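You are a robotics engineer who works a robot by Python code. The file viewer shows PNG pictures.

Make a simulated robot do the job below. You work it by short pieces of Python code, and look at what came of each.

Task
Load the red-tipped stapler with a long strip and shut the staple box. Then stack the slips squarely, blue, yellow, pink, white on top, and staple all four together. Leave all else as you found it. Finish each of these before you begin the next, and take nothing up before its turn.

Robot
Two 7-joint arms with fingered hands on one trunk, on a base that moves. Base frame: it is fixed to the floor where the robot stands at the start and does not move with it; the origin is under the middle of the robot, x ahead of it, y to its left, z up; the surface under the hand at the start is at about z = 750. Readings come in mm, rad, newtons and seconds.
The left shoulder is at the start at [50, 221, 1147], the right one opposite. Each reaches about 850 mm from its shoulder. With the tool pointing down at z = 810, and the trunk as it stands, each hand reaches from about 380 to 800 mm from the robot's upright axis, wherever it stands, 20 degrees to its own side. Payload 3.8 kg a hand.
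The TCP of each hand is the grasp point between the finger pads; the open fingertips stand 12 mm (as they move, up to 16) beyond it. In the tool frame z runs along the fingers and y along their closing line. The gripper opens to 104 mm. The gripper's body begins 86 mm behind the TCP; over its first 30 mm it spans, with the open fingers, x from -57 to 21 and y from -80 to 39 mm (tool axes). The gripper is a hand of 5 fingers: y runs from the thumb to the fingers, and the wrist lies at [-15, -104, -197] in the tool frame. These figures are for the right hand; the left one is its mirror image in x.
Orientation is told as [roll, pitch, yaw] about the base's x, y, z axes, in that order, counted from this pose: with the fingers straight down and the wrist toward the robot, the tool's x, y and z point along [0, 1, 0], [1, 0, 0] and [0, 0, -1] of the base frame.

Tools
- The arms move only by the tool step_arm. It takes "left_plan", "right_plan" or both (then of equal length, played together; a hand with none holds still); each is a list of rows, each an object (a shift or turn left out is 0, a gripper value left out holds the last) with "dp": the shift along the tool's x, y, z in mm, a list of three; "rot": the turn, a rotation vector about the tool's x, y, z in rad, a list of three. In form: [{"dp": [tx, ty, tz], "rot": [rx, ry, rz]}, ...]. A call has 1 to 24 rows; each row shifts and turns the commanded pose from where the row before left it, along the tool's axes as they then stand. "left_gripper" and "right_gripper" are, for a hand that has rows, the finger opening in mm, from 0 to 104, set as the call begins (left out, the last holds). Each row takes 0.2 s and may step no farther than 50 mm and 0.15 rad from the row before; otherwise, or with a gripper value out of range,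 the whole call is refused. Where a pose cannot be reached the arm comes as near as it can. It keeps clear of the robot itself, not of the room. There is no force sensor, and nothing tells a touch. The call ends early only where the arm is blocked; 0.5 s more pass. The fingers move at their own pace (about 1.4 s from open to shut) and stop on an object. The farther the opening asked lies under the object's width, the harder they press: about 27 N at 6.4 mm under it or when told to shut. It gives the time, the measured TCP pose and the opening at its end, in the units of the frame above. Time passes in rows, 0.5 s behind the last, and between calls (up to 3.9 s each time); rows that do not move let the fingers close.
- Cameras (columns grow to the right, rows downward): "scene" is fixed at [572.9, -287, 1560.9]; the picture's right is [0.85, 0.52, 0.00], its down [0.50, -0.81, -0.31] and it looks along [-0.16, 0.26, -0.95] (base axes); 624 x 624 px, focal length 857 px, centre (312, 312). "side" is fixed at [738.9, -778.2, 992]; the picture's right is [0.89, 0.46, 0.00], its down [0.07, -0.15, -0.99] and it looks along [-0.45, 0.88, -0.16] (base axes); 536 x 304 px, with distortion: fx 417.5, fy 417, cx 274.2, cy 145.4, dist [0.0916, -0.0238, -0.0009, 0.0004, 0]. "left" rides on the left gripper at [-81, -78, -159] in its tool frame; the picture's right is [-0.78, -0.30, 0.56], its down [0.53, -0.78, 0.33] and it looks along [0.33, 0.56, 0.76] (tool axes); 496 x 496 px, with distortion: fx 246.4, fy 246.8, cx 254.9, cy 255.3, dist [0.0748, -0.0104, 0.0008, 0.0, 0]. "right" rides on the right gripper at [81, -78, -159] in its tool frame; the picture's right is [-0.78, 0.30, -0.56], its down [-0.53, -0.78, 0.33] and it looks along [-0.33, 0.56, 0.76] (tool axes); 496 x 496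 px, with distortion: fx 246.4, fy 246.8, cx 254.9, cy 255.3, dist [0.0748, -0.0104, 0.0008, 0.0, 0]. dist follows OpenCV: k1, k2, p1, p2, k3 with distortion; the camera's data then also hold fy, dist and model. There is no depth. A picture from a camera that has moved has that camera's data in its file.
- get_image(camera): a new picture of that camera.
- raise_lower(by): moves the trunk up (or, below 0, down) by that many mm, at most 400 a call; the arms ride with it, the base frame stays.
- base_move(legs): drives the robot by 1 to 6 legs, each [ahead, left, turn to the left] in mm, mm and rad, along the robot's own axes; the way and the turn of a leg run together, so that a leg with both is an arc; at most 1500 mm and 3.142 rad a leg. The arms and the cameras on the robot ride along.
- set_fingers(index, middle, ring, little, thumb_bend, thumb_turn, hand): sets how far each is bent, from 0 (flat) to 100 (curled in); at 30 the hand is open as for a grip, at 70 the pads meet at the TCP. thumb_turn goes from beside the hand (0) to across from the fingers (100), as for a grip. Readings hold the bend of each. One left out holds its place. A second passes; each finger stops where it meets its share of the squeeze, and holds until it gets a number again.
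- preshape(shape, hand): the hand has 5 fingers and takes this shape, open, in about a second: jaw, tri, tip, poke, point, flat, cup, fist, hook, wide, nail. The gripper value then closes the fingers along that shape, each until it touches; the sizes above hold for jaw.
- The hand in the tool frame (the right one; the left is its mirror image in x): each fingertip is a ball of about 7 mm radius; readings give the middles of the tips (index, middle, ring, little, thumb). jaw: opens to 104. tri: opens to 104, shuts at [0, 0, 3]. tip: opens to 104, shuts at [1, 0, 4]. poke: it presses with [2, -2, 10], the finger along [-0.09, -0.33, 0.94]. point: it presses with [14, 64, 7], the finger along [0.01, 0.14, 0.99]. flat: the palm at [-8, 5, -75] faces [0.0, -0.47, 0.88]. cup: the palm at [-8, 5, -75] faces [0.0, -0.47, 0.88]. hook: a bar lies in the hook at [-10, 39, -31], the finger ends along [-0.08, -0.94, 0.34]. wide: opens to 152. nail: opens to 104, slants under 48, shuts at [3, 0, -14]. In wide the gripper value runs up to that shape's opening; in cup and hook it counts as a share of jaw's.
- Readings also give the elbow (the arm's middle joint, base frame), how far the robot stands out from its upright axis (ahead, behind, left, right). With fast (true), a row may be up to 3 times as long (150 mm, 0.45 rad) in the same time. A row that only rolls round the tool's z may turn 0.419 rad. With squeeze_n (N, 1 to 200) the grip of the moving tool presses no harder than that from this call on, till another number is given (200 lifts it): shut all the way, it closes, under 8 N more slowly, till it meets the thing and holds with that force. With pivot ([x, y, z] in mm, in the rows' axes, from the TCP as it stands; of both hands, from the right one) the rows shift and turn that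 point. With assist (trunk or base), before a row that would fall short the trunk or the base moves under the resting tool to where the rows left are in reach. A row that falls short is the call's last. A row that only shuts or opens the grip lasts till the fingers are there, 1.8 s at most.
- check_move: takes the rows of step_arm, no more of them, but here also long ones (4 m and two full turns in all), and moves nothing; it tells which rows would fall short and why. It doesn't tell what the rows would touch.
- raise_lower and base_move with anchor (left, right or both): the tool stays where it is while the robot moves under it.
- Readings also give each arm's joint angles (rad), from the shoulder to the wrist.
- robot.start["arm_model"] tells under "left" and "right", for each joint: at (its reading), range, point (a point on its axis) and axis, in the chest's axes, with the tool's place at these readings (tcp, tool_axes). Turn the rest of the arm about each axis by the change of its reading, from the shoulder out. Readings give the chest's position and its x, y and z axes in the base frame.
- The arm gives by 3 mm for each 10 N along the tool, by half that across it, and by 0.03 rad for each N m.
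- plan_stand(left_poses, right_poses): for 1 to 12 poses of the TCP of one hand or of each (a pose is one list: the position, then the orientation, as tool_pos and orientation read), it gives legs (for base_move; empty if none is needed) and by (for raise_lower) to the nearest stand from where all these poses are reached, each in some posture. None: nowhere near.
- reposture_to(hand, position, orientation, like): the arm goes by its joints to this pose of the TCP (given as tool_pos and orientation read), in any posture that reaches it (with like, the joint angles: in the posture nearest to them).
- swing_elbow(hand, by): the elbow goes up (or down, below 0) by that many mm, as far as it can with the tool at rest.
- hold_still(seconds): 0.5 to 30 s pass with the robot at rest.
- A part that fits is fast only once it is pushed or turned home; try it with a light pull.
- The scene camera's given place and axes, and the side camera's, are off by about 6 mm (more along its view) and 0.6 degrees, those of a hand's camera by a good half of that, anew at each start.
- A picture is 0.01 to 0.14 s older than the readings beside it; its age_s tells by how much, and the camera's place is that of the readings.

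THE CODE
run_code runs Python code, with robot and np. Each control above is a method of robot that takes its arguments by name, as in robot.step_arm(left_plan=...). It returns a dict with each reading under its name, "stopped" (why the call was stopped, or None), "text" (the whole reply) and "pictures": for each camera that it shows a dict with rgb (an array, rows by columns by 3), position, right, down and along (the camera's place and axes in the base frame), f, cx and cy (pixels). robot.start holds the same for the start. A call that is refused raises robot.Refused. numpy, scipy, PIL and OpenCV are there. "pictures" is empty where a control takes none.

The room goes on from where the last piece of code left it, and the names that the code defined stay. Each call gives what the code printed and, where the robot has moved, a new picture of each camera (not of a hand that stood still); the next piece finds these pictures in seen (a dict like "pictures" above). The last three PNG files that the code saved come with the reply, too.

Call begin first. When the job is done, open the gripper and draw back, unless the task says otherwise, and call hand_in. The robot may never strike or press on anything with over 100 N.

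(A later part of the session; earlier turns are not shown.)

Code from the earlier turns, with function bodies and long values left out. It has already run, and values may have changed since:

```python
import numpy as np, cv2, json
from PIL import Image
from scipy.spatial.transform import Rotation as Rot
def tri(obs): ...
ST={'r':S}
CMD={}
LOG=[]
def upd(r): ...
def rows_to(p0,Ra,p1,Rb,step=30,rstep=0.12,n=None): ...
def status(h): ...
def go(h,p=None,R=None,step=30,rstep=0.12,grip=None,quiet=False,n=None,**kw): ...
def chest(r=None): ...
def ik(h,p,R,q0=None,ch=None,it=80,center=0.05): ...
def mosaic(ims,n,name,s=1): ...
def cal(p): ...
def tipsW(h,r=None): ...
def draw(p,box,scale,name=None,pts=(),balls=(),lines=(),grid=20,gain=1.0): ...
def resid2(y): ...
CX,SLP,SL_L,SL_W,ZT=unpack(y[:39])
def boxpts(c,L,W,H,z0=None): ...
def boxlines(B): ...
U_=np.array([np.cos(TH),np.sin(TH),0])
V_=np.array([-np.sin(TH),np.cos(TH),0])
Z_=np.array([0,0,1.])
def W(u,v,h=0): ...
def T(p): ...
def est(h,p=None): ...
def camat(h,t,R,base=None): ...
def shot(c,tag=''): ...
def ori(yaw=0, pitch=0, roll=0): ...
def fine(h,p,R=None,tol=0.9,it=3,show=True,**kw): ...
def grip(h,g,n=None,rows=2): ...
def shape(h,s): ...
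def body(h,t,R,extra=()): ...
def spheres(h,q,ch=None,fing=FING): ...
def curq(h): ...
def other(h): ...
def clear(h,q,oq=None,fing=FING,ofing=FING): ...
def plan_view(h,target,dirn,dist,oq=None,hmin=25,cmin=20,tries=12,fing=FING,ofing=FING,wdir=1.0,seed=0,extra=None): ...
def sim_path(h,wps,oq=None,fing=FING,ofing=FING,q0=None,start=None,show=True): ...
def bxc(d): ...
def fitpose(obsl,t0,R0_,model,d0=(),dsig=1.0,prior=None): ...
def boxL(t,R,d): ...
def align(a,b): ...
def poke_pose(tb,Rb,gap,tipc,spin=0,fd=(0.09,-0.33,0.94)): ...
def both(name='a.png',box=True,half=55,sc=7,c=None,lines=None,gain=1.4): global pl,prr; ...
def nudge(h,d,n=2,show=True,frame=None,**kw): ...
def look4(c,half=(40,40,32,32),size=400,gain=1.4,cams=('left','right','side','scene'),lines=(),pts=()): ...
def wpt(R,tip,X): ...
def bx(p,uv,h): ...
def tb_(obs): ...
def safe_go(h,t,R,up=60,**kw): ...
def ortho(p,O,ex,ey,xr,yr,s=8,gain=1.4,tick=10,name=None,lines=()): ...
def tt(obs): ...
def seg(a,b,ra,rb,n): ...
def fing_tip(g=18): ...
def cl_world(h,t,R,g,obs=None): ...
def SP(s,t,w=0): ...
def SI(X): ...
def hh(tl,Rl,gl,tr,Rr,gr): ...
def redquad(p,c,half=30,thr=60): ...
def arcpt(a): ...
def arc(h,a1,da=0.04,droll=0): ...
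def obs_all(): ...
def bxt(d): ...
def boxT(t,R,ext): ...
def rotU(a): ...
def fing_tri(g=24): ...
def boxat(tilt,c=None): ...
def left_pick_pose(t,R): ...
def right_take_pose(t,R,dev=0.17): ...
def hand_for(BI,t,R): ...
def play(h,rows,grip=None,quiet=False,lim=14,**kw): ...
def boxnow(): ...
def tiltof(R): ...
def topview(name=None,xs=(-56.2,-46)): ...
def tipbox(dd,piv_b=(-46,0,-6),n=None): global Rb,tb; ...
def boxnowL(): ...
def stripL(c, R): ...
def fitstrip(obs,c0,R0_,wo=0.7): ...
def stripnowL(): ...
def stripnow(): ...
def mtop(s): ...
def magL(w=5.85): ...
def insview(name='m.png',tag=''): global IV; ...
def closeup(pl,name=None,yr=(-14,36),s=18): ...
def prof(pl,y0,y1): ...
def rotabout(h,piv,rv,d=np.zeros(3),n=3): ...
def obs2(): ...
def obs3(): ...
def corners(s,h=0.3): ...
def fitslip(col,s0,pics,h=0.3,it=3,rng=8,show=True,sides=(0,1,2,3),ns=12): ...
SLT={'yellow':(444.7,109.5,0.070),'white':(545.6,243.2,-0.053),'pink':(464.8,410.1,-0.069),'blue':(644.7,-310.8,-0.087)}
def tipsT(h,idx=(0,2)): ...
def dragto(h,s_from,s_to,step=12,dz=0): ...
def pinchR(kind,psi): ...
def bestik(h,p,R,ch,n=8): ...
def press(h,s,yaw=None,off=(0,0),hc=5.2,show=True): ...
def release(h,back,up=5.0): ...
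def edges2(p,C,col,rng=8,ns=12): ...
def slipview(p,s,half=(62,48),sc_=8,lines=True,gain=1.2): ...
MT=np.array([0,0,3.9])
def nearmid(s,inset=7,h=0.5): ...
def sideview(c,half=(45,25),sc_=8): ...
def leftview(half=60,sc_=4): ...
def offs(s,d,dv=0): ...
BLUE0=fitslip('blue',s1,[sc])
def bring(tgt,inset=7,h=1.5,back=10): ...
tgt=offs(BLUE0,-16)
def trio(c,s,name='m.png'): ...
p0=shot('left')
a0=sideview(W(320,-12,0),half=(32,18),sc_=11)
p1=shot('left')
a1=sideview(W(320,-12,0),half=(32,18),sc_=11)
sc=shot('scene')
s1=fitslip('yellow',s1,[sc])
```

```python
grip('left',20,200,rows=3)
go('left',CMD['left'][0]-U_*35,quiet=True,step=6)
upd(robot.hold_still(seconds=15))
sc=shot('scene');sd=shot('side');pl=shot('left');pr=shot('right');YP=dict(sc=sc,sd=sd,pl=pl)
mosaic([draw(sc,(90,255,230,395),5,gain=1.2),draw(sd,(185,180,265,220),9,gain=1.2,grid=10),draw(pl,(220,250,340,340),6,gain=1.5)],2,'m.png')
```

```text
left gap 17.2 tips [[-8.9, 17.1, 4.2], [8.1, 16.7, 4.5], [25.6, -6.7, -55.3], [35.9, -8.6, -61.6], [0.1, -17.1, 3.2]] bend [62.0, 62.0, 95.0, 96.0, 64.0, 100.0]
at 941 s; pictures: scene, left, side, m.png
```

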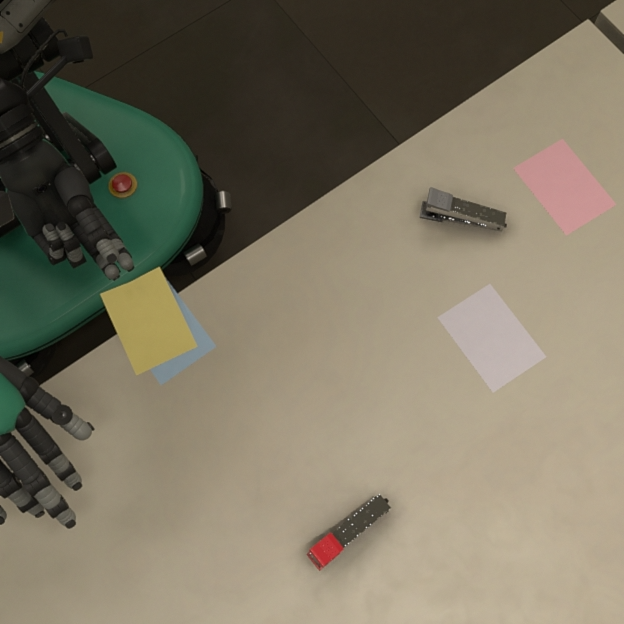

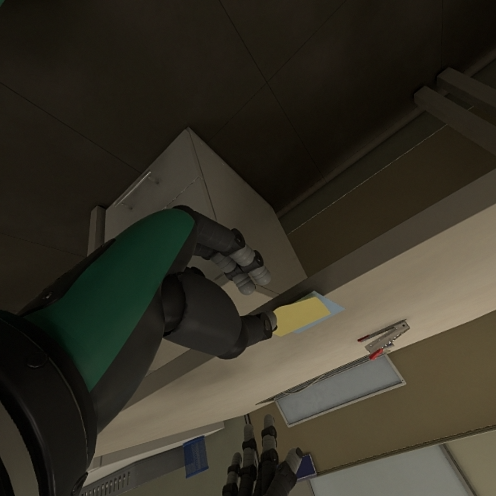

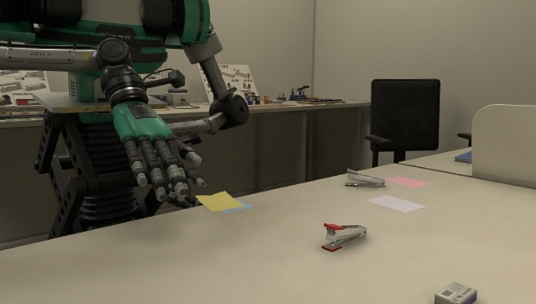

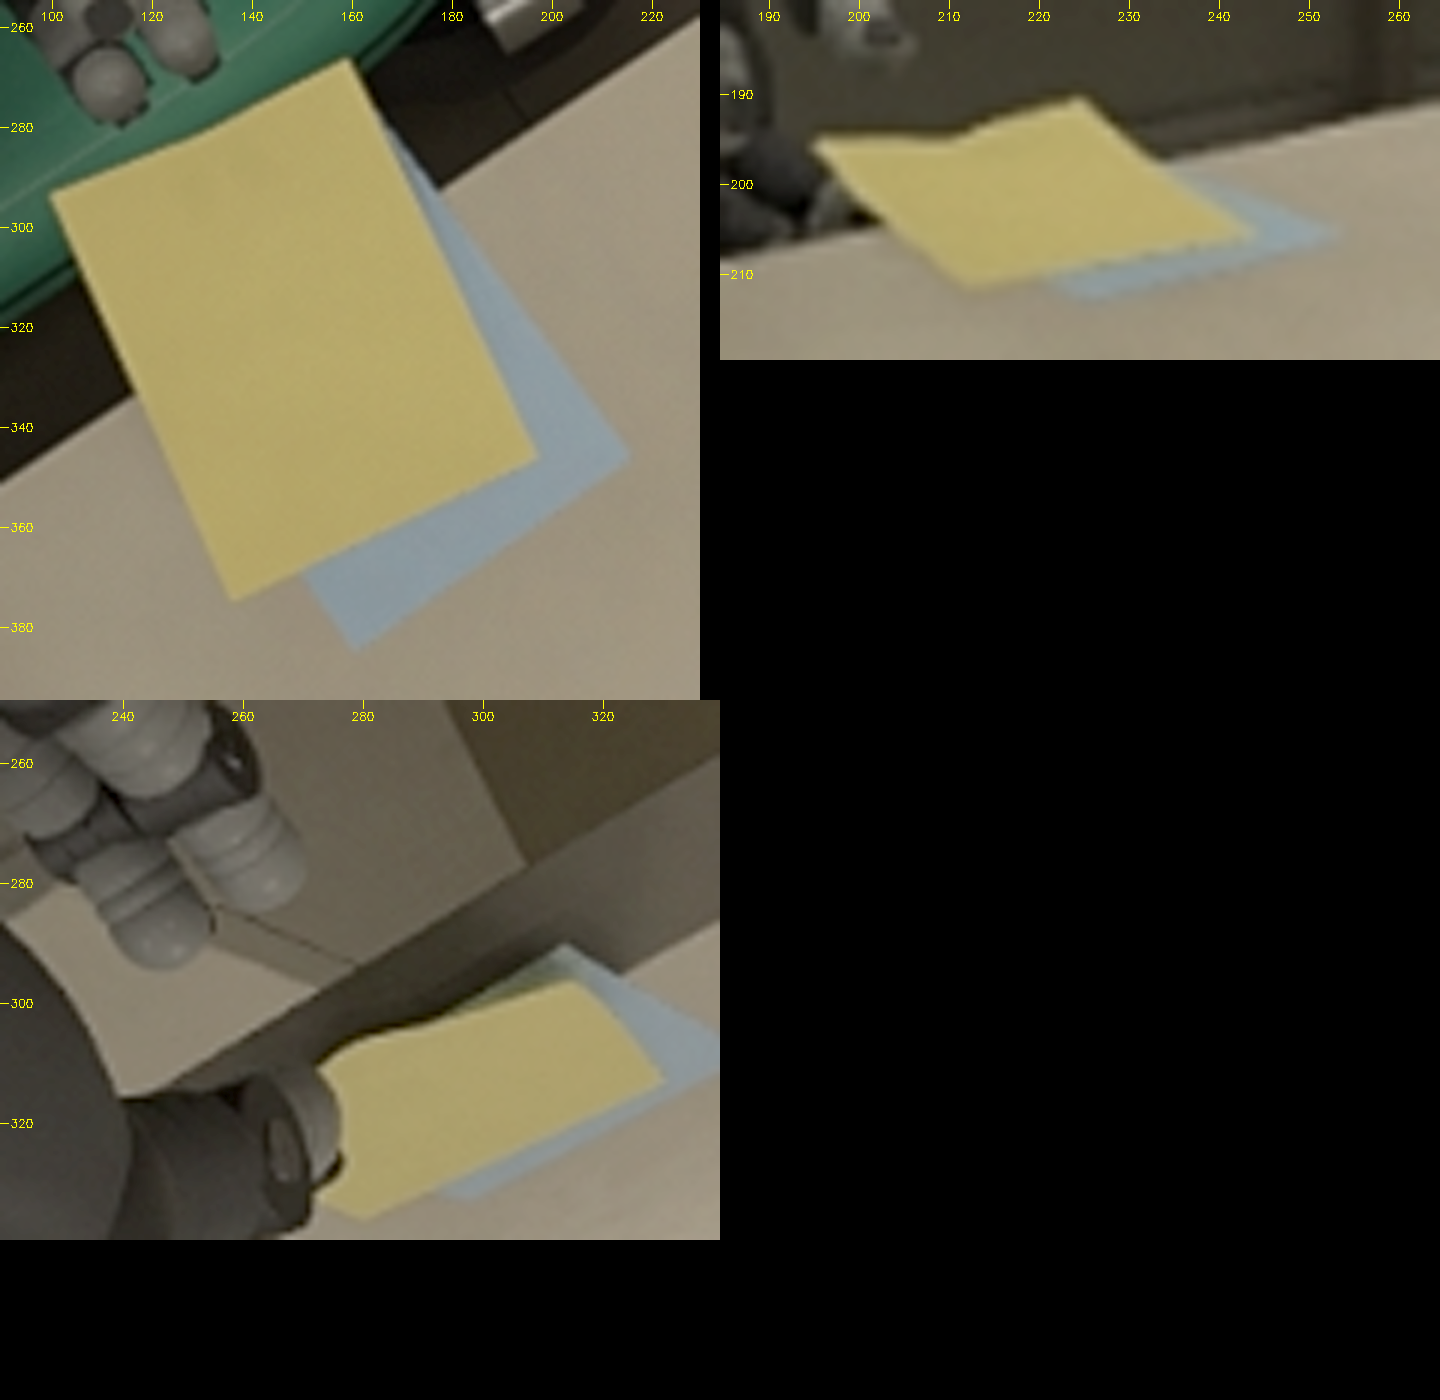

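```python
sc=shot('scene');sd=shot('side');lf=shot('left')
Image.fromarray(sc['rgb']).resize((1248,1248),Image.LANCZOS).save('a.png')
trio(W(310,-12,0),BLUE0,'m.png')
mosaic([lf['rgb'],sd['rgb']],2,'b.png',1.6)
status('left');status('right')
print(s1,SLT,SL_L,SL_W)
print(ST['r']['left_fingertips'],ST['r']['left_bend'])
print(ST['r'].keys())
```

```text
left t 941.4 pos [ 232.1 -109.5  751.2] ori [-1.923  1.57   0.821] err [ 1.726 -0.334  0.2  ] [ 0.001 -0.001  0.   ] gap 17.2 q [ 0.27  0.46 -1.19  1.97 -0.6  -1.29 -1.81] stop None
right t 941.4 pos [ 274.7 -286.3  812.1] ori [ 0.     0.002 -0.395] err [ 0.257  0.427 -0.75 ] [ 0.001  0.002 -0.002] gap 41.3 q [ 1.09  0.77 -1.28  1.91  0.52 -1.29  1.18] stop None
[331.789 -19.076  -0.172] {'yellow': array([343.08 , 100.767,   0.049]), 'white': (545.6, 243.2, -0.053), 'pink': (464.8, 410.1, -0.069), 'blue': array([344.656,   2.178,   0.038])} 91.44791268183123 65.38066216758982
[[-8.9, 17.1, 4.2], [8.1, 16.7, 4.5], [25.6, -6.7, -55.3], [35.9, -8.6, -61.6], [0.1, -17.1, 3.2]] [62.0, 62.0, 95.0, 96.0, 64.0, 100.0]
dict_keys(['stopped', 'text', 'time', 'left_tool_pos', 'left_orientation', 'left_finger_gap', 'left_shape', 'left_bend', 'left_fingertips', 'left_joint angles', 'left_elbow', 'right_tool_pos', 'right_orientation', 'right_finger_gap', 'right_shape', 'right_bend', 'right_fingertips', 'right_joint angles', 'right_elbow', 'trunk travel left (down, up)', 'robot x, y, heading', 'stands out', 'chest position', 'chest axes', 'pictures'])
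at 941 s; pictures: a.png, m.png, b.png
```

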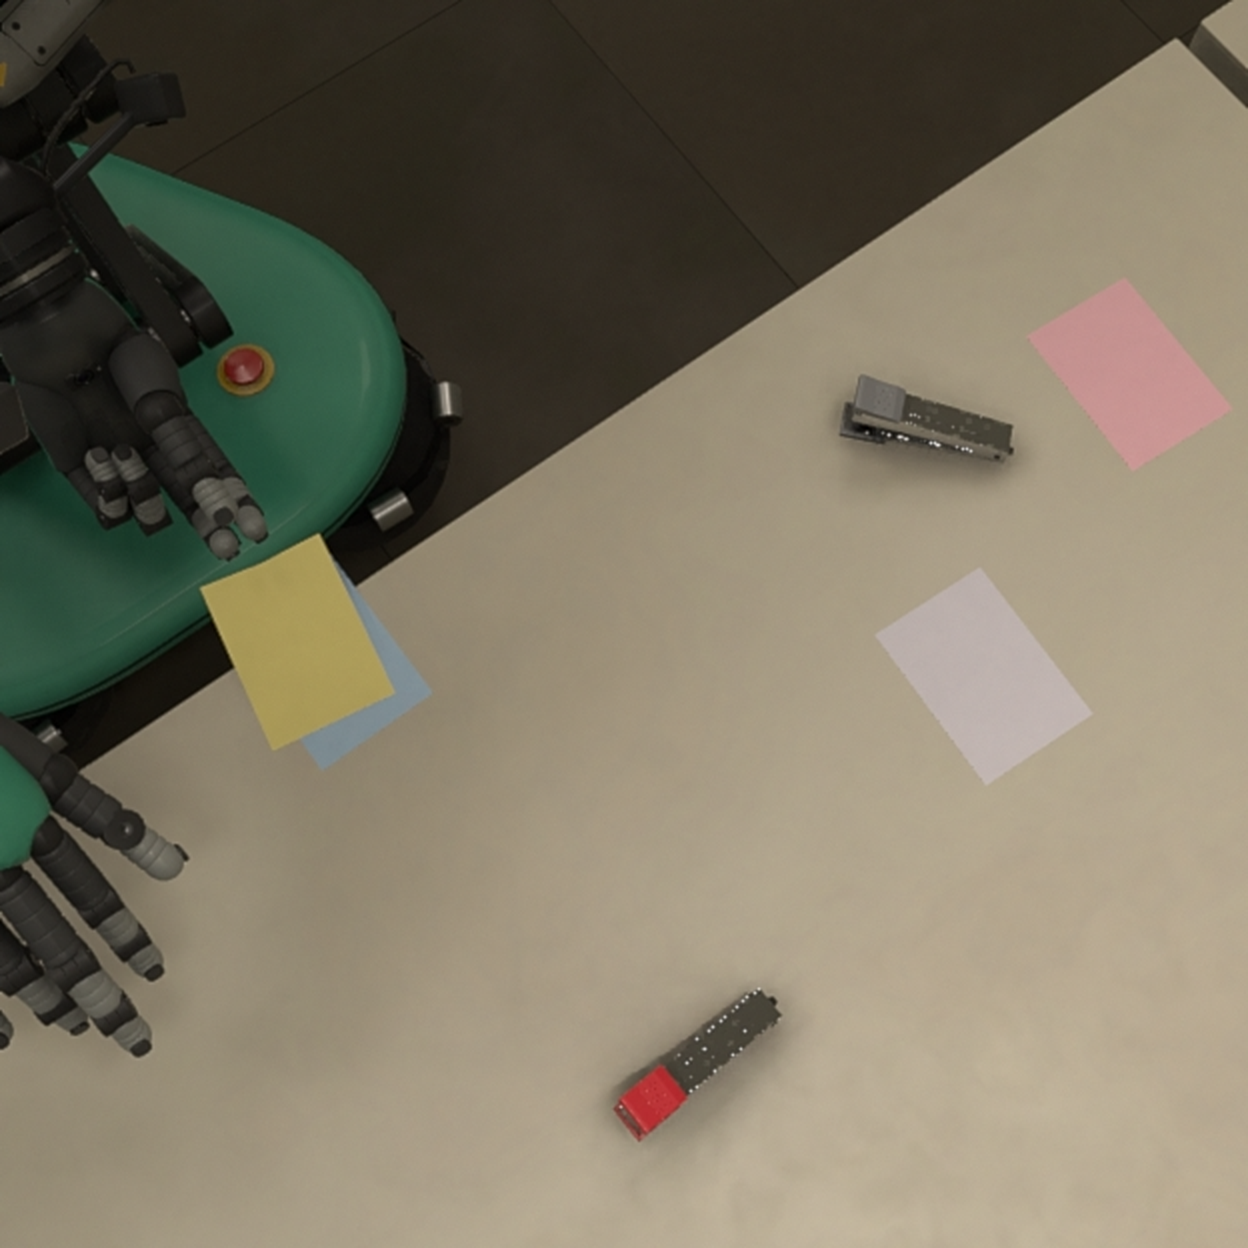

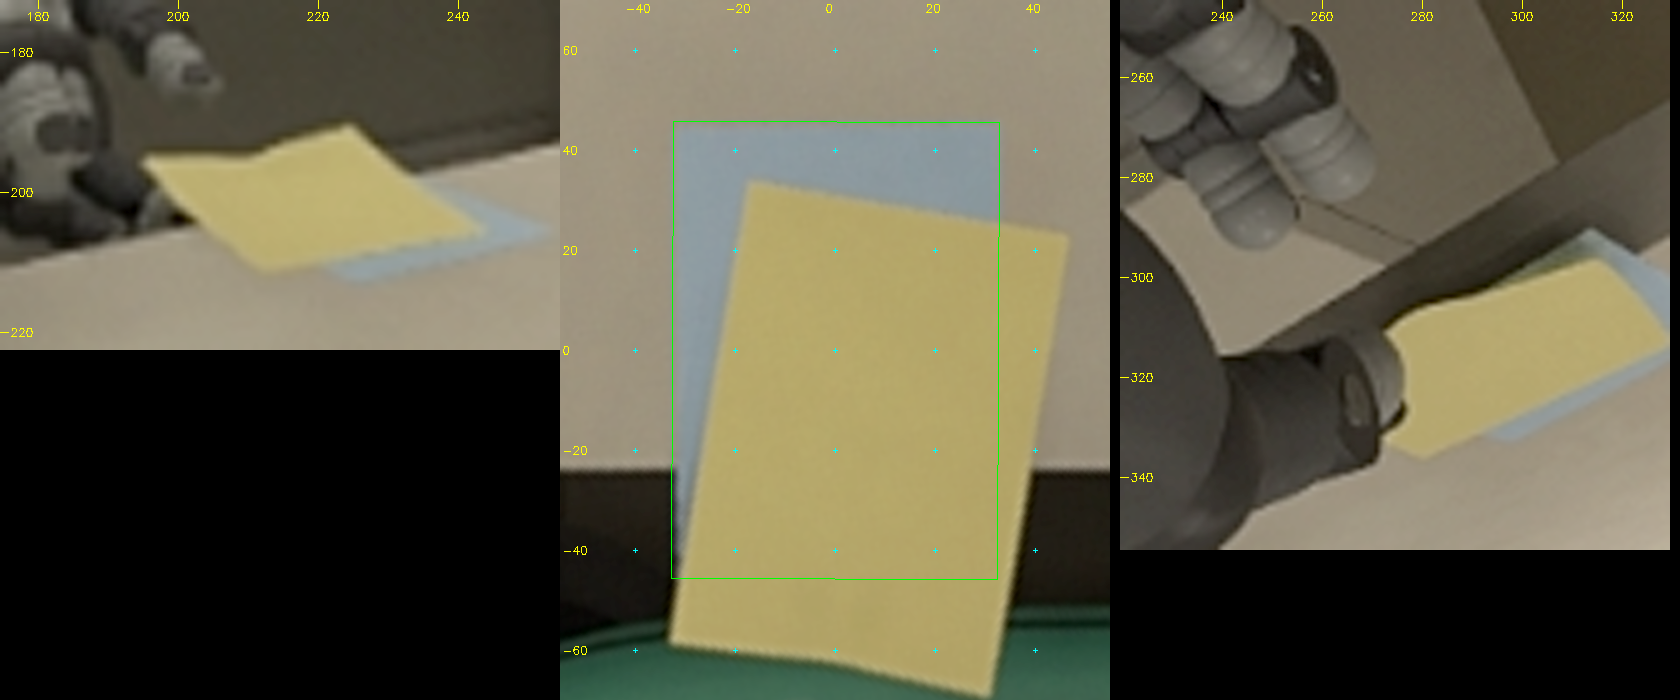

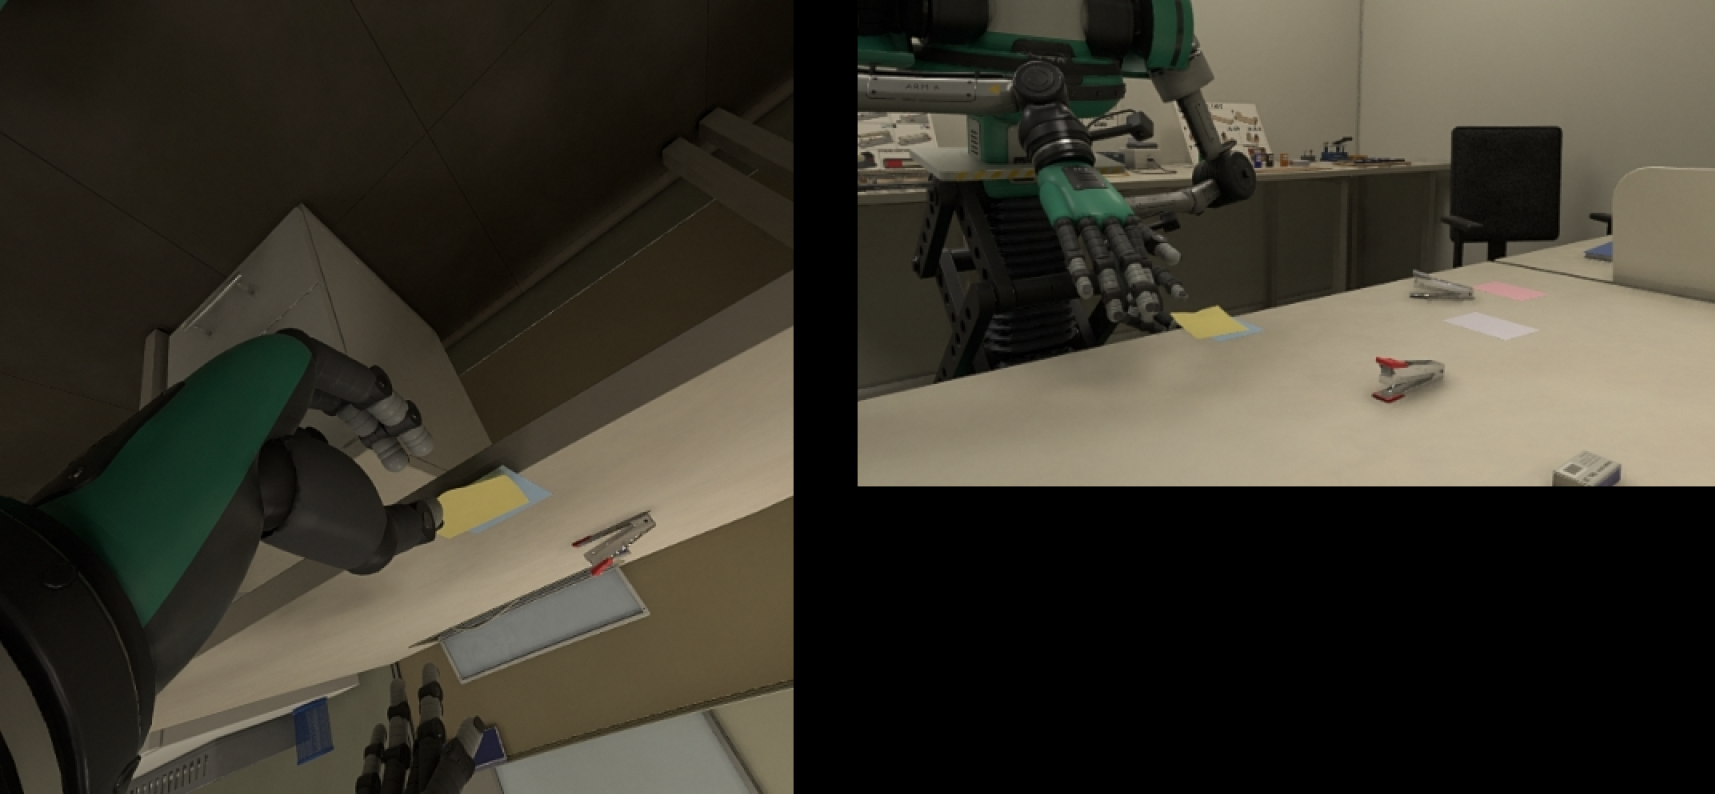

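```python
ims=[]
for i in (942,946,949,952,954,964):
    p=LOG[i];r=p['rgb'].astype(int);m=(r[...,0]-r[...,2]>55)&(r[...,1]-r[...,2]>50)&(r[...,0]>130);m[:170]=0;m[240:]=0
    ys,xs=np.nonzero(m);cx,cy=int(np.median(xs)),int(np.median(ys))
    ims.append(draw(p,(cx-38,cy-25,cx+38,cy+20),8,gain=1.3))
mosaic(ims,3,'a.png')
ims=[]
for i in (940,943,944,947,950,951,953,958):
    p=LOG[i];ims.append(draw(p,(230,250,340,360),4,gain=1.4));print(i,p['tips'][[0,1,4]].tolist())
mosaic(ims,4,'b.png')
```

```text
940 [[-10.0, 1.2, 4.4], [9.4, 3.1, 5.1], [-0.2, -7.7, 5.2]]
943 [[-10.0, 1.2, 4.4], [9.4, 3.1, 5.1], [-0.2, -7.7, 5.2]]
944 [[-10.0, 1.2, 4.4], [9.4, 3.1, 5.1], [-0.2, -7.7, 5.2]]
947 [[-9.2, 9.2, 3.9], [7.0, 8.4, 4.5], [-0.1, -9.7, 3.4]]
950 [[-9.2, 9.2, 3.9], [7.0, 8.4, 4.5], [-0.1, -9.7, 3.4]]
951 [[-9.2, 9.2, 3.9], [7.0, 8.4, 4.5], [-0.1, -9.7, 3.4]]
953 [[-8.8, 11.2, 4.1], [8.0, 11.6, 4.4], [-0.3, -13.2, 3.1]]
958 [[-8.9, 17.1, 4.2], [8.1, 16.7, 4.5], [0.1, -17.1, 3.2]]
at 941 s; pictures: a.png, b.png
```

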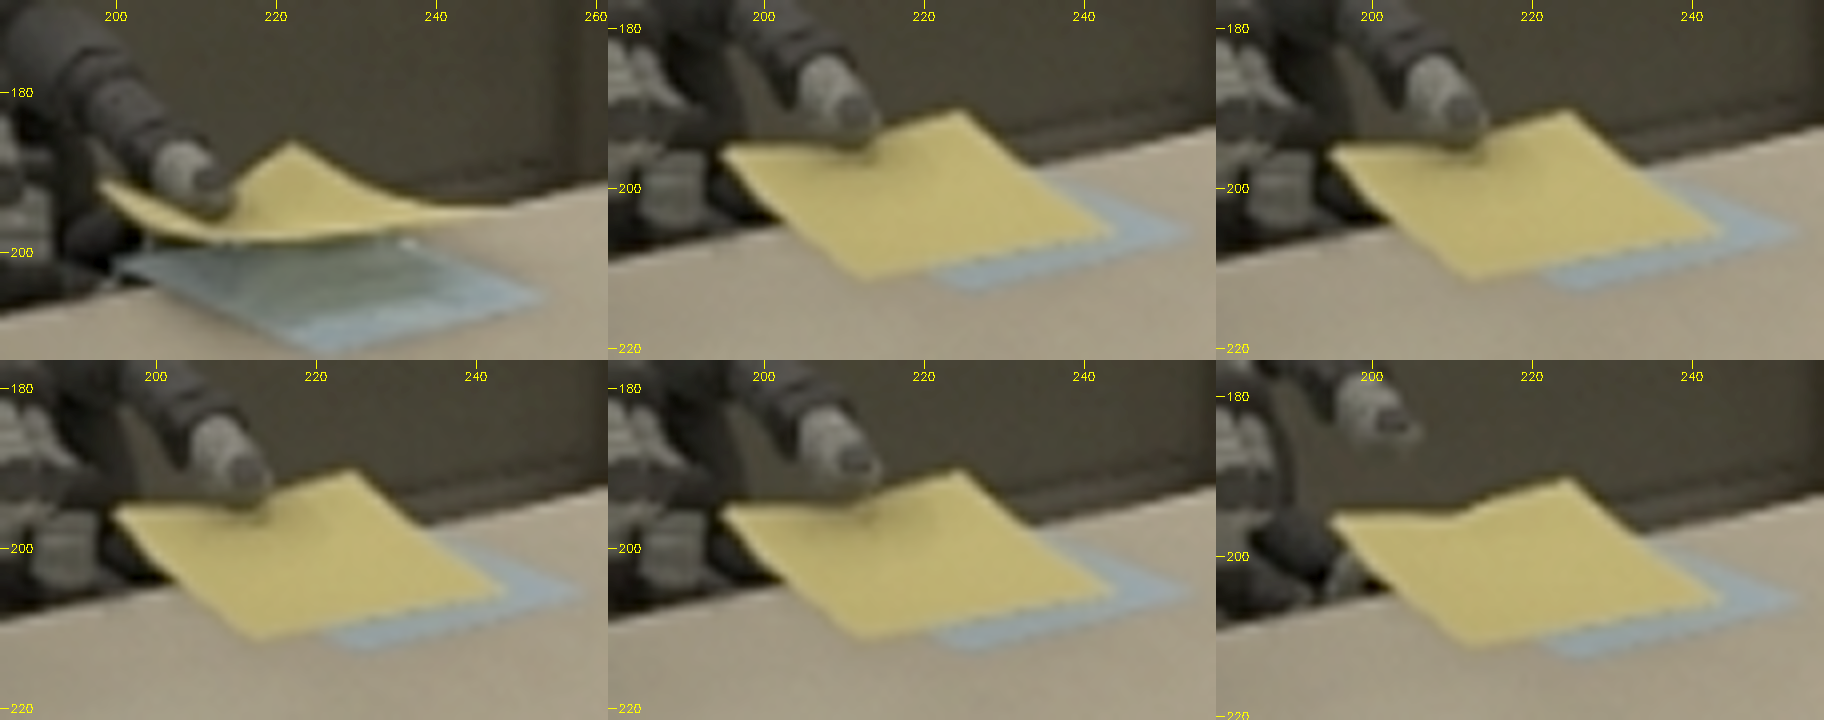

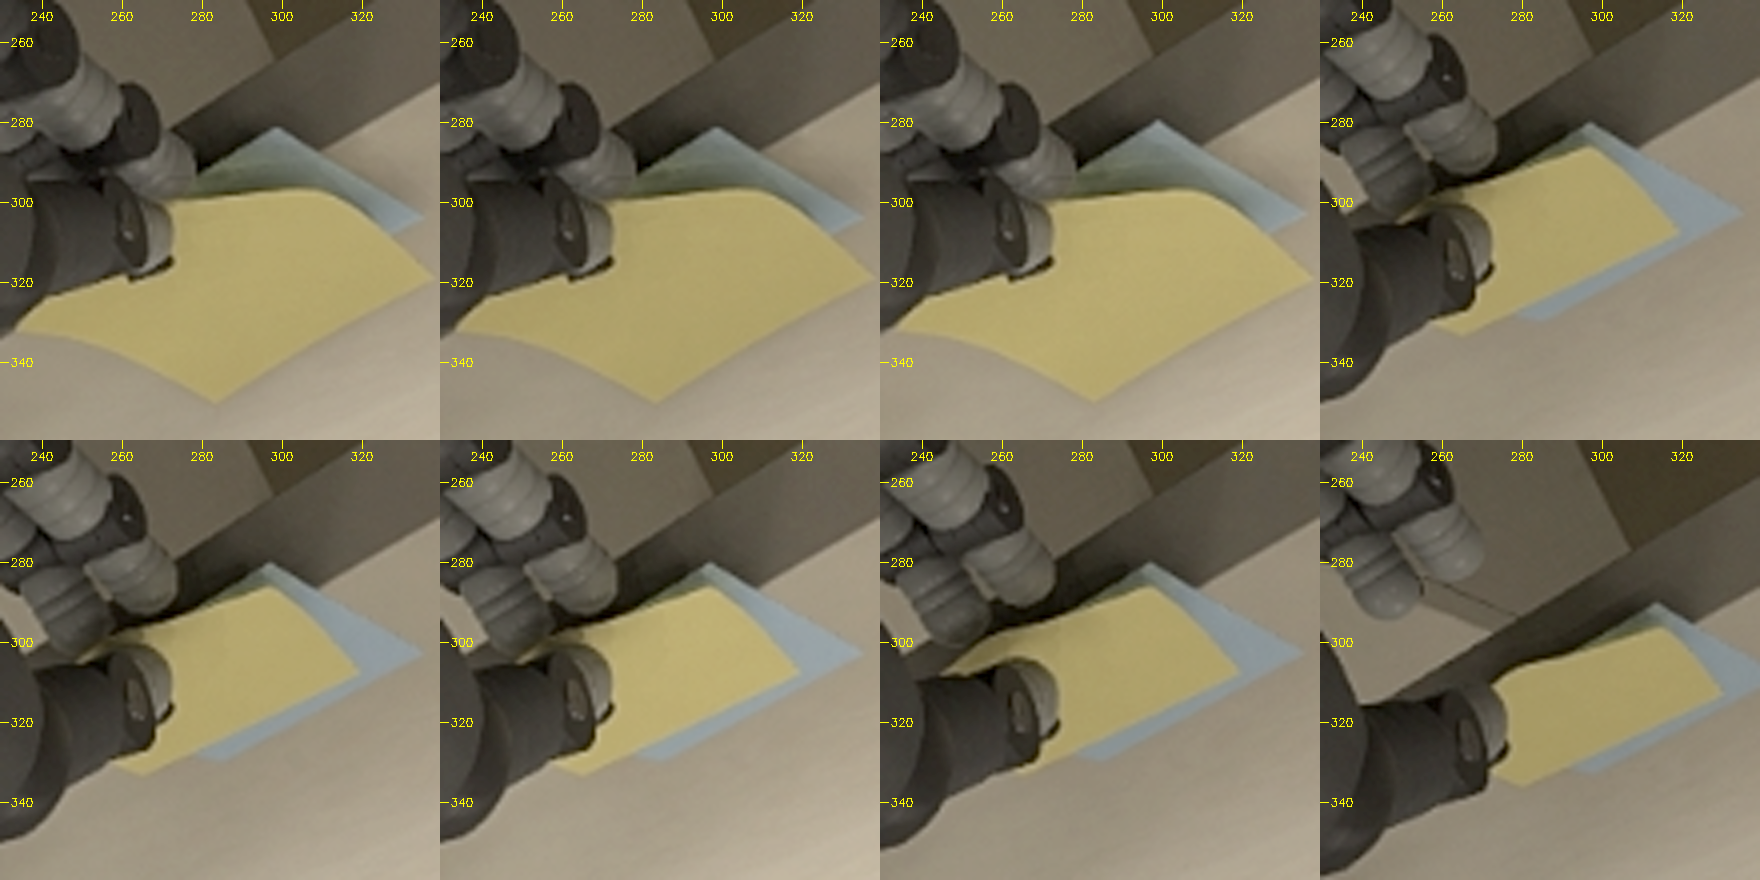

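```python
sc=shot('scene')
sY=fitslip('yellow',s1,[sc],rng=4);print(sY)
RA_=pinchR('A',-0.1)
pA=wpt(RA_,MT,nearmid(sY,7,1))
for nm,p in (('pinch',pA),('back',pA-U_*50),('free',W(230,120,120)),('free2',W(260,200,200))):
    q,e,er,mg=ik('left',p,RA_,np.array([0.06,0.25,-0.59,1.14,0.6,1.35,-0.41]));print(nm,T(p).round(0),q.round(2),round(e,1),round(er,3),round(mg,2), bestik('left',p,RA_,chest()))
# direct roll from pose B
for sgn in (1,-1):
    wps=[(W(220,20,60),pinchR('B',0))]+[(W(220,20,60),Rot.from_rotvec(U_*sgn*a).as_matrix()@pinchR('B',0)) for a in (1,2,np.pi)]
    print(sgn);sim_path('left',wps)
```

```text
yellow u 331.6 v -19.0 yaw -0.1728 n [13, 12, 13, 16] side res [0.01, 0.66, -0.09, 0.74] rms 0.80
[331.613 -19.012  -0.173]
pinch [290. -12.   1.] [ 0.12  0.13 -0.78  1.07  0.59  1.38 -0.51] 0.0 0.0 0.53 (np.float64(0.5760740420028134), array([ 0.191,  0.189, -0.939,  1.067,  0.753,  1.431, -0.577]))
back [240. -12.   1.] [-0.01  0.17 -0.79  1.18  0.56  1.41 -0.55] 0.0 0.0 0.57 (np.float64(0.5738722456703209), array([-0.006,  0.172, -0.791,  1.184,  0.558,  1.409, -0.553]))
free [230. 120. 120.] [-0.31  0.64 -0.55  1.89  0.74  1.18 -0.58] 0.0 0.0 0.62 (np.float64(0.6230959500721587), array([-0.319,  0.623, -0.532,  1.89 ,  0.73 ,  1.168, -0.565]))
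free2 [260. 200. 200.] [-0.5   0.63 -0.09  2.11  0.72  0.9  -0.35] 0.0 0.0 0.4 (np.float64(0.4017512485260921), array([ 0.079,  1.261, -0.927,  2.112, -1.825, -1.442,  2.436]))
1
  leg: ikerr 0.0 0.000 margin 0.25 clear 154 h -30 [ 0.2   0.61 -1.17  2.26 -0.59 -1.42 -1.87]
  leg: ikerr 0.0 0.000 margin 0.19 clear 150 h -3 [ 0.2   0.31 -1.24  1.9  -1.08 -1.82 -2.64]
  leg: ikerr 6.2 0.162 margin 0.03 clear 156 h -45 [-0.39 -0.24 -0.49  1.56 -2.46 -1.25 -2.97]
  leg: ikerr 50.4 0.633 margin 0.03 clear 168 h -108 [-0.36 -0.12 -0.28  1.48 -2.83 -1.29 -2.97]
-1
  leg: ikerr 0.0 0.000 margin 0.25 clear 154 h -30 [ 0.2   0.61 -1.17  2.26 -0.59 -1.42 -1.87]
  leg: ikerr 0.0 0.000 margin 0.18 clear 152 h 9 [-0.07  0.87 -0.89  2.29 -0.8  -0.55 -0.81]
  leg: ikerr 0.0 0.000 margin 0.25 clear 142 h -76 [ 0.15  0.88 -1.19  1.95 -2.07 -0.88  1.24]
  leg: ikerr 0.0 0.000 margin 0.40 clear 146 h -92 [ 0.24  0.52 -1.32  1.55 -2.04 -1.61  2.16]
at 941 s; pictures: none, as the robot has not moved
```

```python
sY=np.array([332.3,-19.1,-0.173])
RA_=pinchR('A',sY[2]);pA=wpt(RA_,MT,nearmid(sY,7,1))
RB0=pinchR('B',0)
wps=[(W(215,0,10),RB0),(W(215,20,60),RB0)]+[(W(215,20,60),Rot.from_rotvec(-U_*a).as_matrix()@RB0) for a in (1,2,np.pi)]+[(pA-RA_[:,2]*60,RA_),(pA-RA_[:,2]*25,RA_)]
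q,res=sim_path('left',wps+[(pA,RA_),(pA+Z_*25-U_*8,pinchR('A',0))])
assert res[:,0].max()<1 and res[:,3].min()>40
for p,R in wps: go('left',p,R,quiet=True,step=20,rstep=0.11)
fine('left',pA-RA_[:,2]*25,RA_)
sc=trio(W(310,-12,0),BLUE0)
Image.fromarray(shot('left')['rgb']).resize((992,992),Image.LANCZOS).save('a.png')
```

```text
leg: ikerr 0.0 0.000 margin 0.43 clear 172 h -45 [ 0.19  0.53 -1.22  2.08 -0.67 -1.34 -1.78]
  leg: ikerr 0.0 0.000 margin 0.24 clear 156 h -16 [ 0.18  0.6  -1.16  2.27 -0.61 -1.41 -1.88]
  leg: ikerr 0.0 0.000 margin 0.17 clear 155 h 9 [-0.08  0.88 -0.89  2.3  -0.82 -0.55 -0.8 ]
  leg: ikerr 0.0 0.000 margin 0.24 clear 145 h -76 [ 0.14  0.89 -1.19  1.96 -2.07 -0.89  1.24]
  leg: ikerr 0.0 0.000 margin 0.39 clear 149 h -92 [ 0.23  0.52 -1.32  1.56 -2.05 -1.62  2.16]
  leg: ikerr 0.0 0.000 margin 0.38 clear 174 h -151 [ 0.32  0.41 -1.39  1.23 -2.07 -1.63  2.43]
  leg: ikerr 0.0 0.000 margin 0.40 clear 160 h -151 [ 0.39  0.36 -1.4   1.15 -2.03 -1.6   2.46]
  leg: ikerr 0.0 0.000 margin 0.42 clear 147 h -151 [ 0.44  0.32 -1.4   1.08 -2.   -1.58  2.5 ]
  leg: ikerr 0.0 0.000 margin 0.39 clear 139 h -138 [ 0.39  0.31 -1.35  1.21 -1.96 -1.61  2.28]
STOPPED/SHORT None ["left hand out of reach, approached as far as the arm can: row 3 (row 3: the arm would meet the robot's body; short by 1.0 mm and 0.105 rad)"]
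left t 949.4 pos [206.6 -64.  809.7] ori [ 1.573 -0.6   -1.962] err [ 0.361 -0.044  0.2  ] [ 0.897 -0.372  0.004] gap 17.2 q [-0.51  0.18 -0.28  1.9  -0.34  0.72 -0.76] stop None
Traceback (most recent call last):
  File "code173", line 7, in <module>
    for p,R in wps: go('left',p,R,quiet=True,step=20,rstep=0.11)
                    ~~^^^^^^^^^^^^^^^^^^^^^^^^^^^^^^^^^^^^^^^^^^
  File "code3", line 44, in go
    return play(h,rows_to(p0,Ra,p,R,step,rstep,n),grip,quiet,**kw)
  File "code65", line 10, in play
    print('STOPPED/SHORT',r['stopped'],[l for l in r['text'].split('\n') if 'reach' in l]); status(h); sync(h); raise RuntimeError('move fell short')
                                                                                                                ^^^^^^^^^^^^^^^^^^^^^^^^^^^^^^^^^^^^^
RuntimeError: move fell short
at 949 s; pictures: scene, left, side
```

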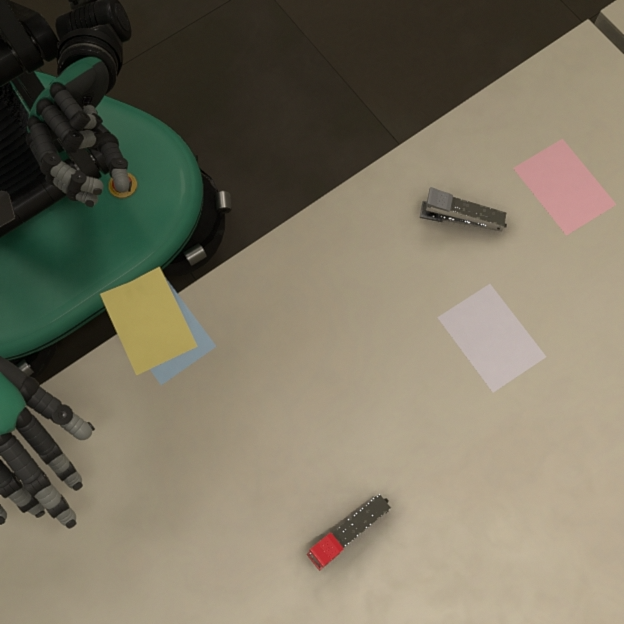

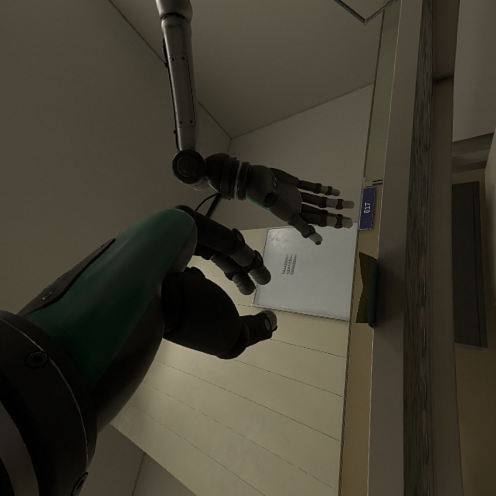

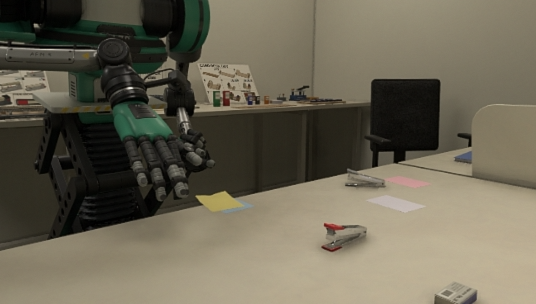

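```python
def chkpath(h,wps):
    p0,Ra=CMD[h];rows=[]
    for p,R in wps: rows+=rows_to(p0,Ra,np.array(p,float),R,60,0.3);p0,Ra=p,R
    print(len(rows),robot.check_move(**{h+'_plan':rows[:24]})['text'][:600])
Rn=CMD['left'][1]
for v_,u_ in ((80,235),(120,235)):
    wps=[(W(u_,v_,60),Rn),(W(u_,v_,60),pinchR('A',0)),(W(230,40,10),RA_),(pA-RA_[:,2]*25,RA_),(pA,RA_),(pA+Z_*25-U_*8,pinchR('A',0)),(pA,pinchR('A',0)),(pA-U_*50,pinchR('A',0))]
    chkpath('left',wps)
```

```text
14 every row is in reach
left fingertips at the last pose, as now bent (base frame): [[218.0, -113.0, 768.0], [224.0, -97.0, 768.0], [176.0, -59.0, 744.0], [174.0, -46.0, 743.0], [220.0, -104.0, 734.0]]
14 every row is in reach
left fingertips at the last pose, as now bent (base frame): [[218.0, -113.0, 768.0], [224.0, -97.0, 768.0], [176.0, -59.0, 744.0], [174.0, -46.0, 743.0], [220.0, -105.0, 734.0]]
at 949 s; pictures: scene, side
```

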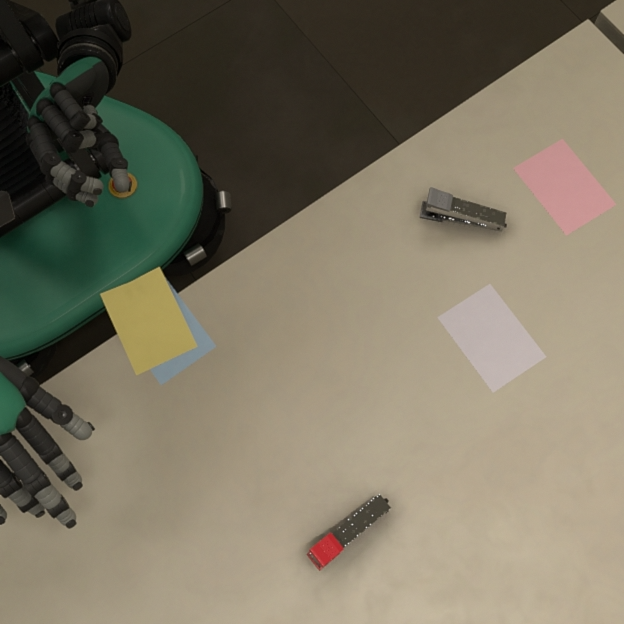

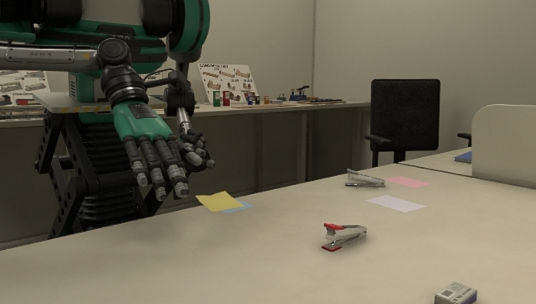

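```python
for p,R in [(W(235,110,60),Rn),(W(235,110,60),pinchR('A',0)),(W(230,40,10),RA_),(pA-RA_[:,2]*45,RA_)]: go('left',p,R,quiet=True,step=20,rstep=0.11)
fine('left',pA-RA_[:,2]*25,RA_,step=10)
sc=trio(W(310,-12,0),BLUE0)
Image.fromarray(shot('left')['rgb']).resize((992,992),Image.LANCZOS).save('a.png')
```

```text
left at [264.333  -7.617   0.575] err [-1.353 -0.157 -0.425] 0.007 k 3 gap 17.2 q [ 0.37  0.37 -1.37  1.16  1.09  1.58 -0.67]
at 961 s; pictures: scene, left, side, m.png, a.png
```

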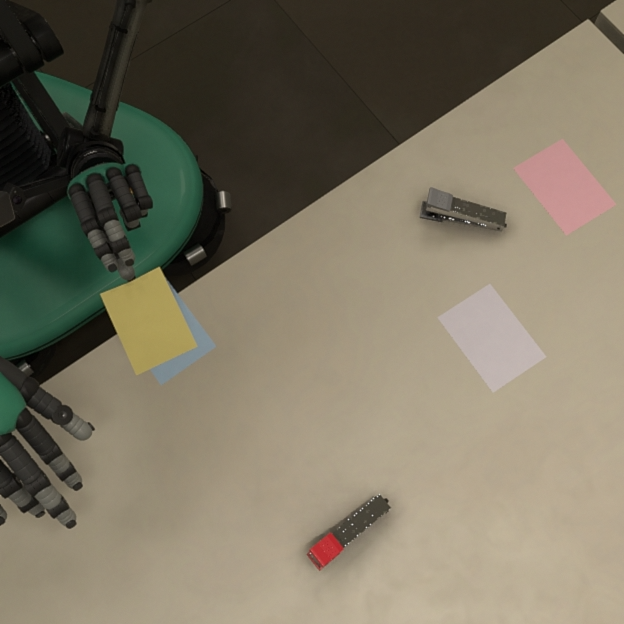

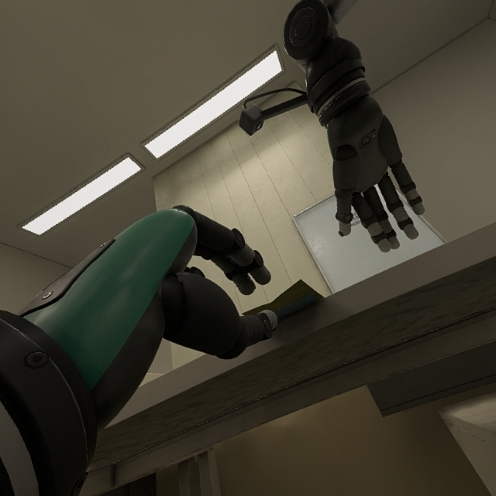

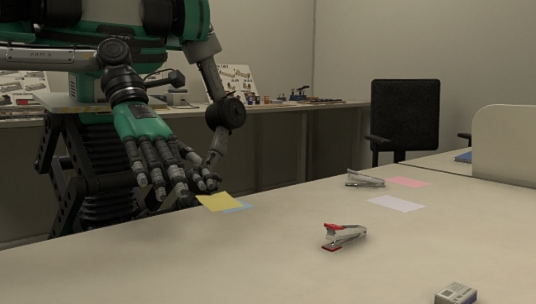

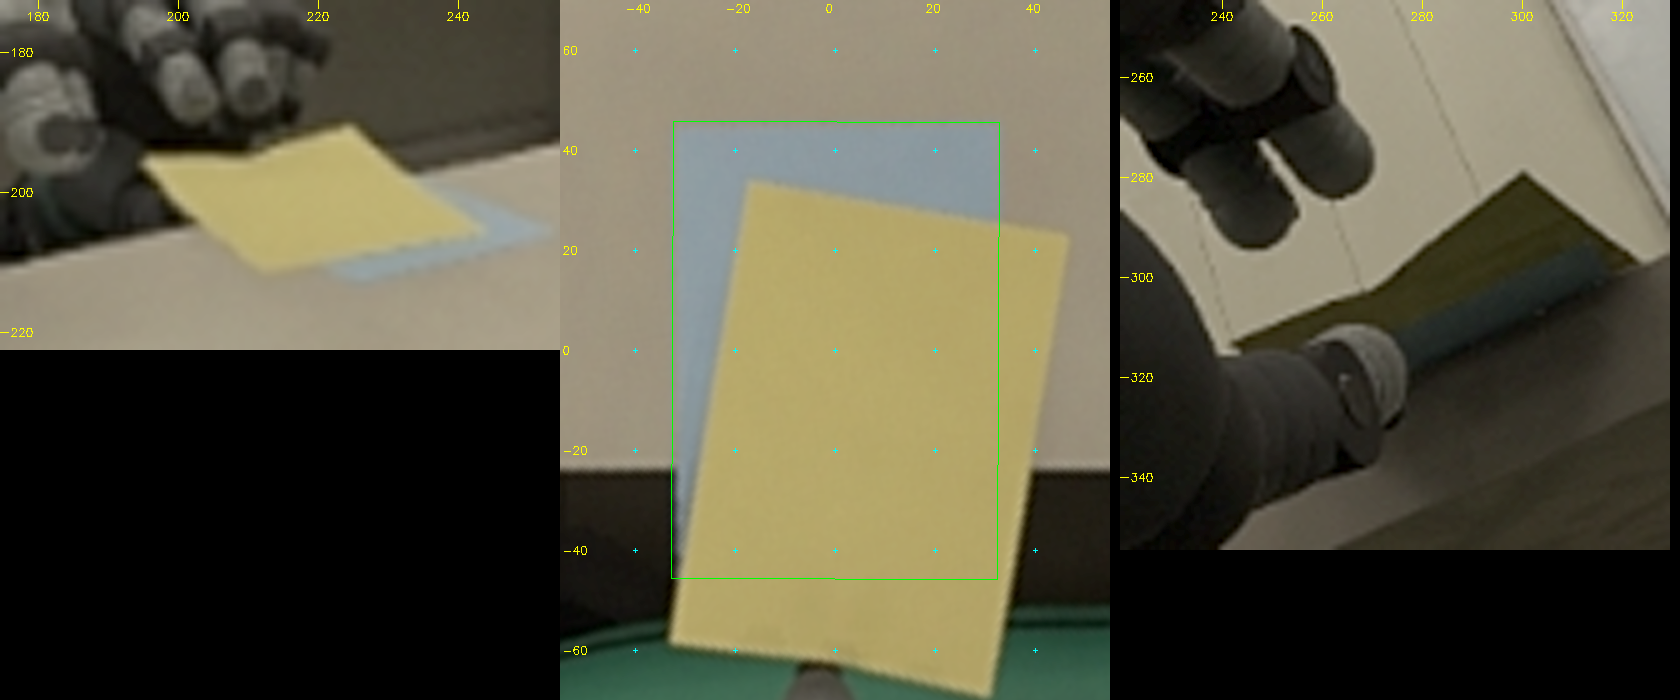

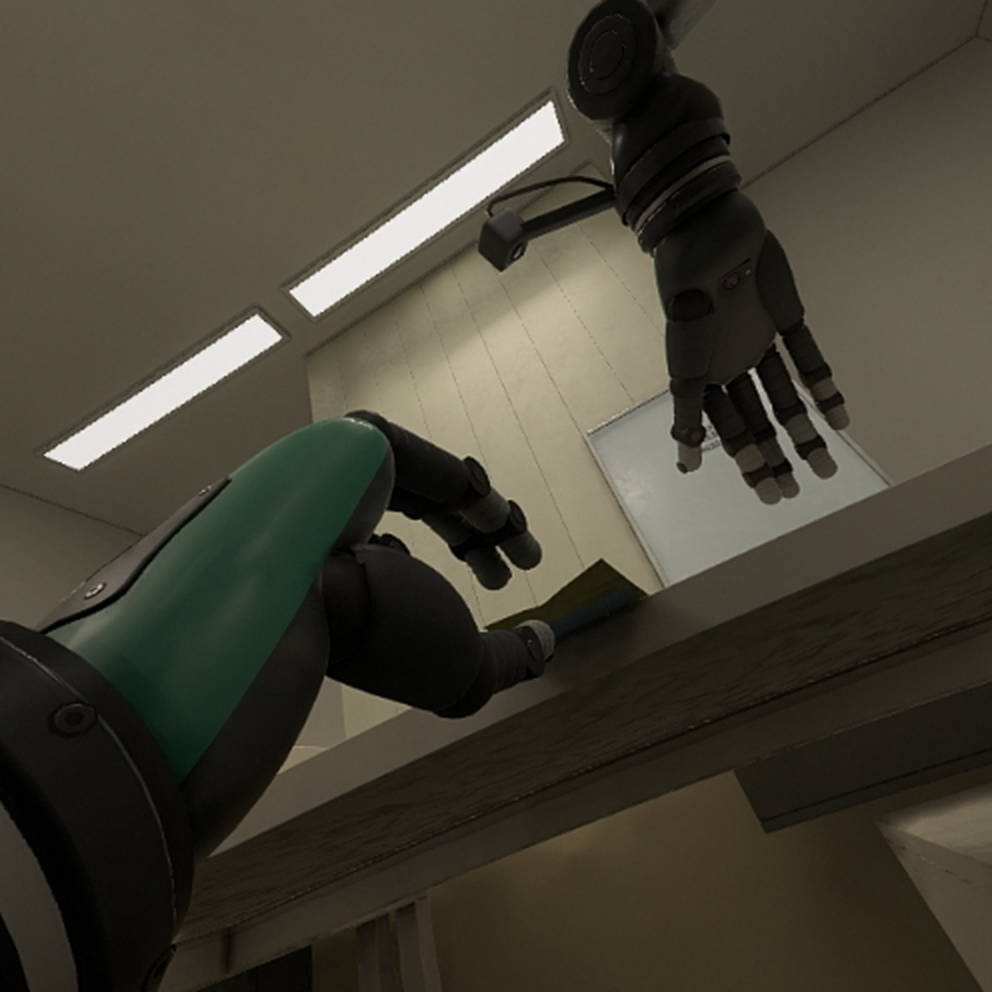

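```python
lf=shot('left');sd=shot('side');sc=shot('scene')
for a,b in (((300.2,279),(194.8,194.4)),((269,302.7),(210.3,194.8)),((241.5,313.3),(225.2,190.3))):
    X,e=tri([(lf,a),(sd,b)]);print(T(X).round(1),e)
def setf(h,**kw):
    r=upd(robot.set_fingers(hand=h,**kw));return np.array(r[h+'_fingertips'])
go('left',pA-RA_[:,2]*35,quiet=True,n=2)
for f_,t_ in ((66,67),(68,68.5),(69,69.5),(69.5,70),(70,70),(70.5,70),(71,70.5),(68,68.5),(63,64)):
    tp=setf('left',index=f_,middle=f_,thumb_bend=t_);print(f_,t_,tp[[0,1,4]].tolist(),ST['r']['left_bend'],ST['r']['left_shape'])
```

```text
[285.7 -42.7   8.4] [0.2, 0.2]
[288.9  -9.8   2.6] [0.6, 0.6]
[297.1  20.2   8.5] [0.8, 0.8]
66 67 [[-5.3, 12.3, 3.9], [11.4, 12.0, 4.2], [-1.4, -11.8, 2.7]] [66.0, 66.0, 95.0, 96.0, 67.0, 100.0] fingers
68 68.5 [[-6.1, 9.7, 4.2], [11.2, 9.6, 4.3], [-0.7, -11.5, 3.0]] [68.0, 67.0, 95.0, 96.0, 68.0, 100.0] fingers
69 69.5 [[-5.2, 7.6, 4.1], [10.6, 7.8, 4.5], [0.1, -9.4, 3.3]] [68.0, 69.0, 95.0, 96.0, 69.0, 100.0] fingers
69.5 70 [[-5.2, 7.6, 4.1], [10.6, 7.8, 4.5], [-0.9, -7.8, 3.0]] [68.0, 69.0, 95.0, 96.0, 71.0, 100.0] fingers
70 70 [[-5.2, 7.6, 4.1], [10.9, 7.4, 4.1], [-0.9, -7.8, 3.0]] [69.0, 69.0, 95.0, 96.0, 71.0, 100.0] fingers
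70.5 70 [[-5.2, 7.6, 4.1], [10.9, 7.4, 4.1], [-0.9, -7.8, 3.0]] [69.0, 69.0, 95.0, 96.0, 71.0, 100.0] fingers
71 70.5 [[-6.1, 5.5, 2.9], [11.1, 5.4, 1.2], [-0.9, -7.8, 3.0]] [71.0, 71.0, 95.0, 96.0, 70.0, 100.0] fingers
68 68.5 [[-6.3, 9.7, 5.1], [10.5, 9.0, 4.7], [-1.2, -9.8, 2.9]] [68.0, 68.0, 95.0, 96.0, 69.0, 100.0] fingers
63 64 [[-6.3, 15.7, 4.3], [11.3, 15.7, 3.4], [0.1, -16.1, 2.5]] [63.0, 63.0, 95.0, 96.0, 65.0, 100.0] fingers
at 969 s; pictures: scene, left, side
```

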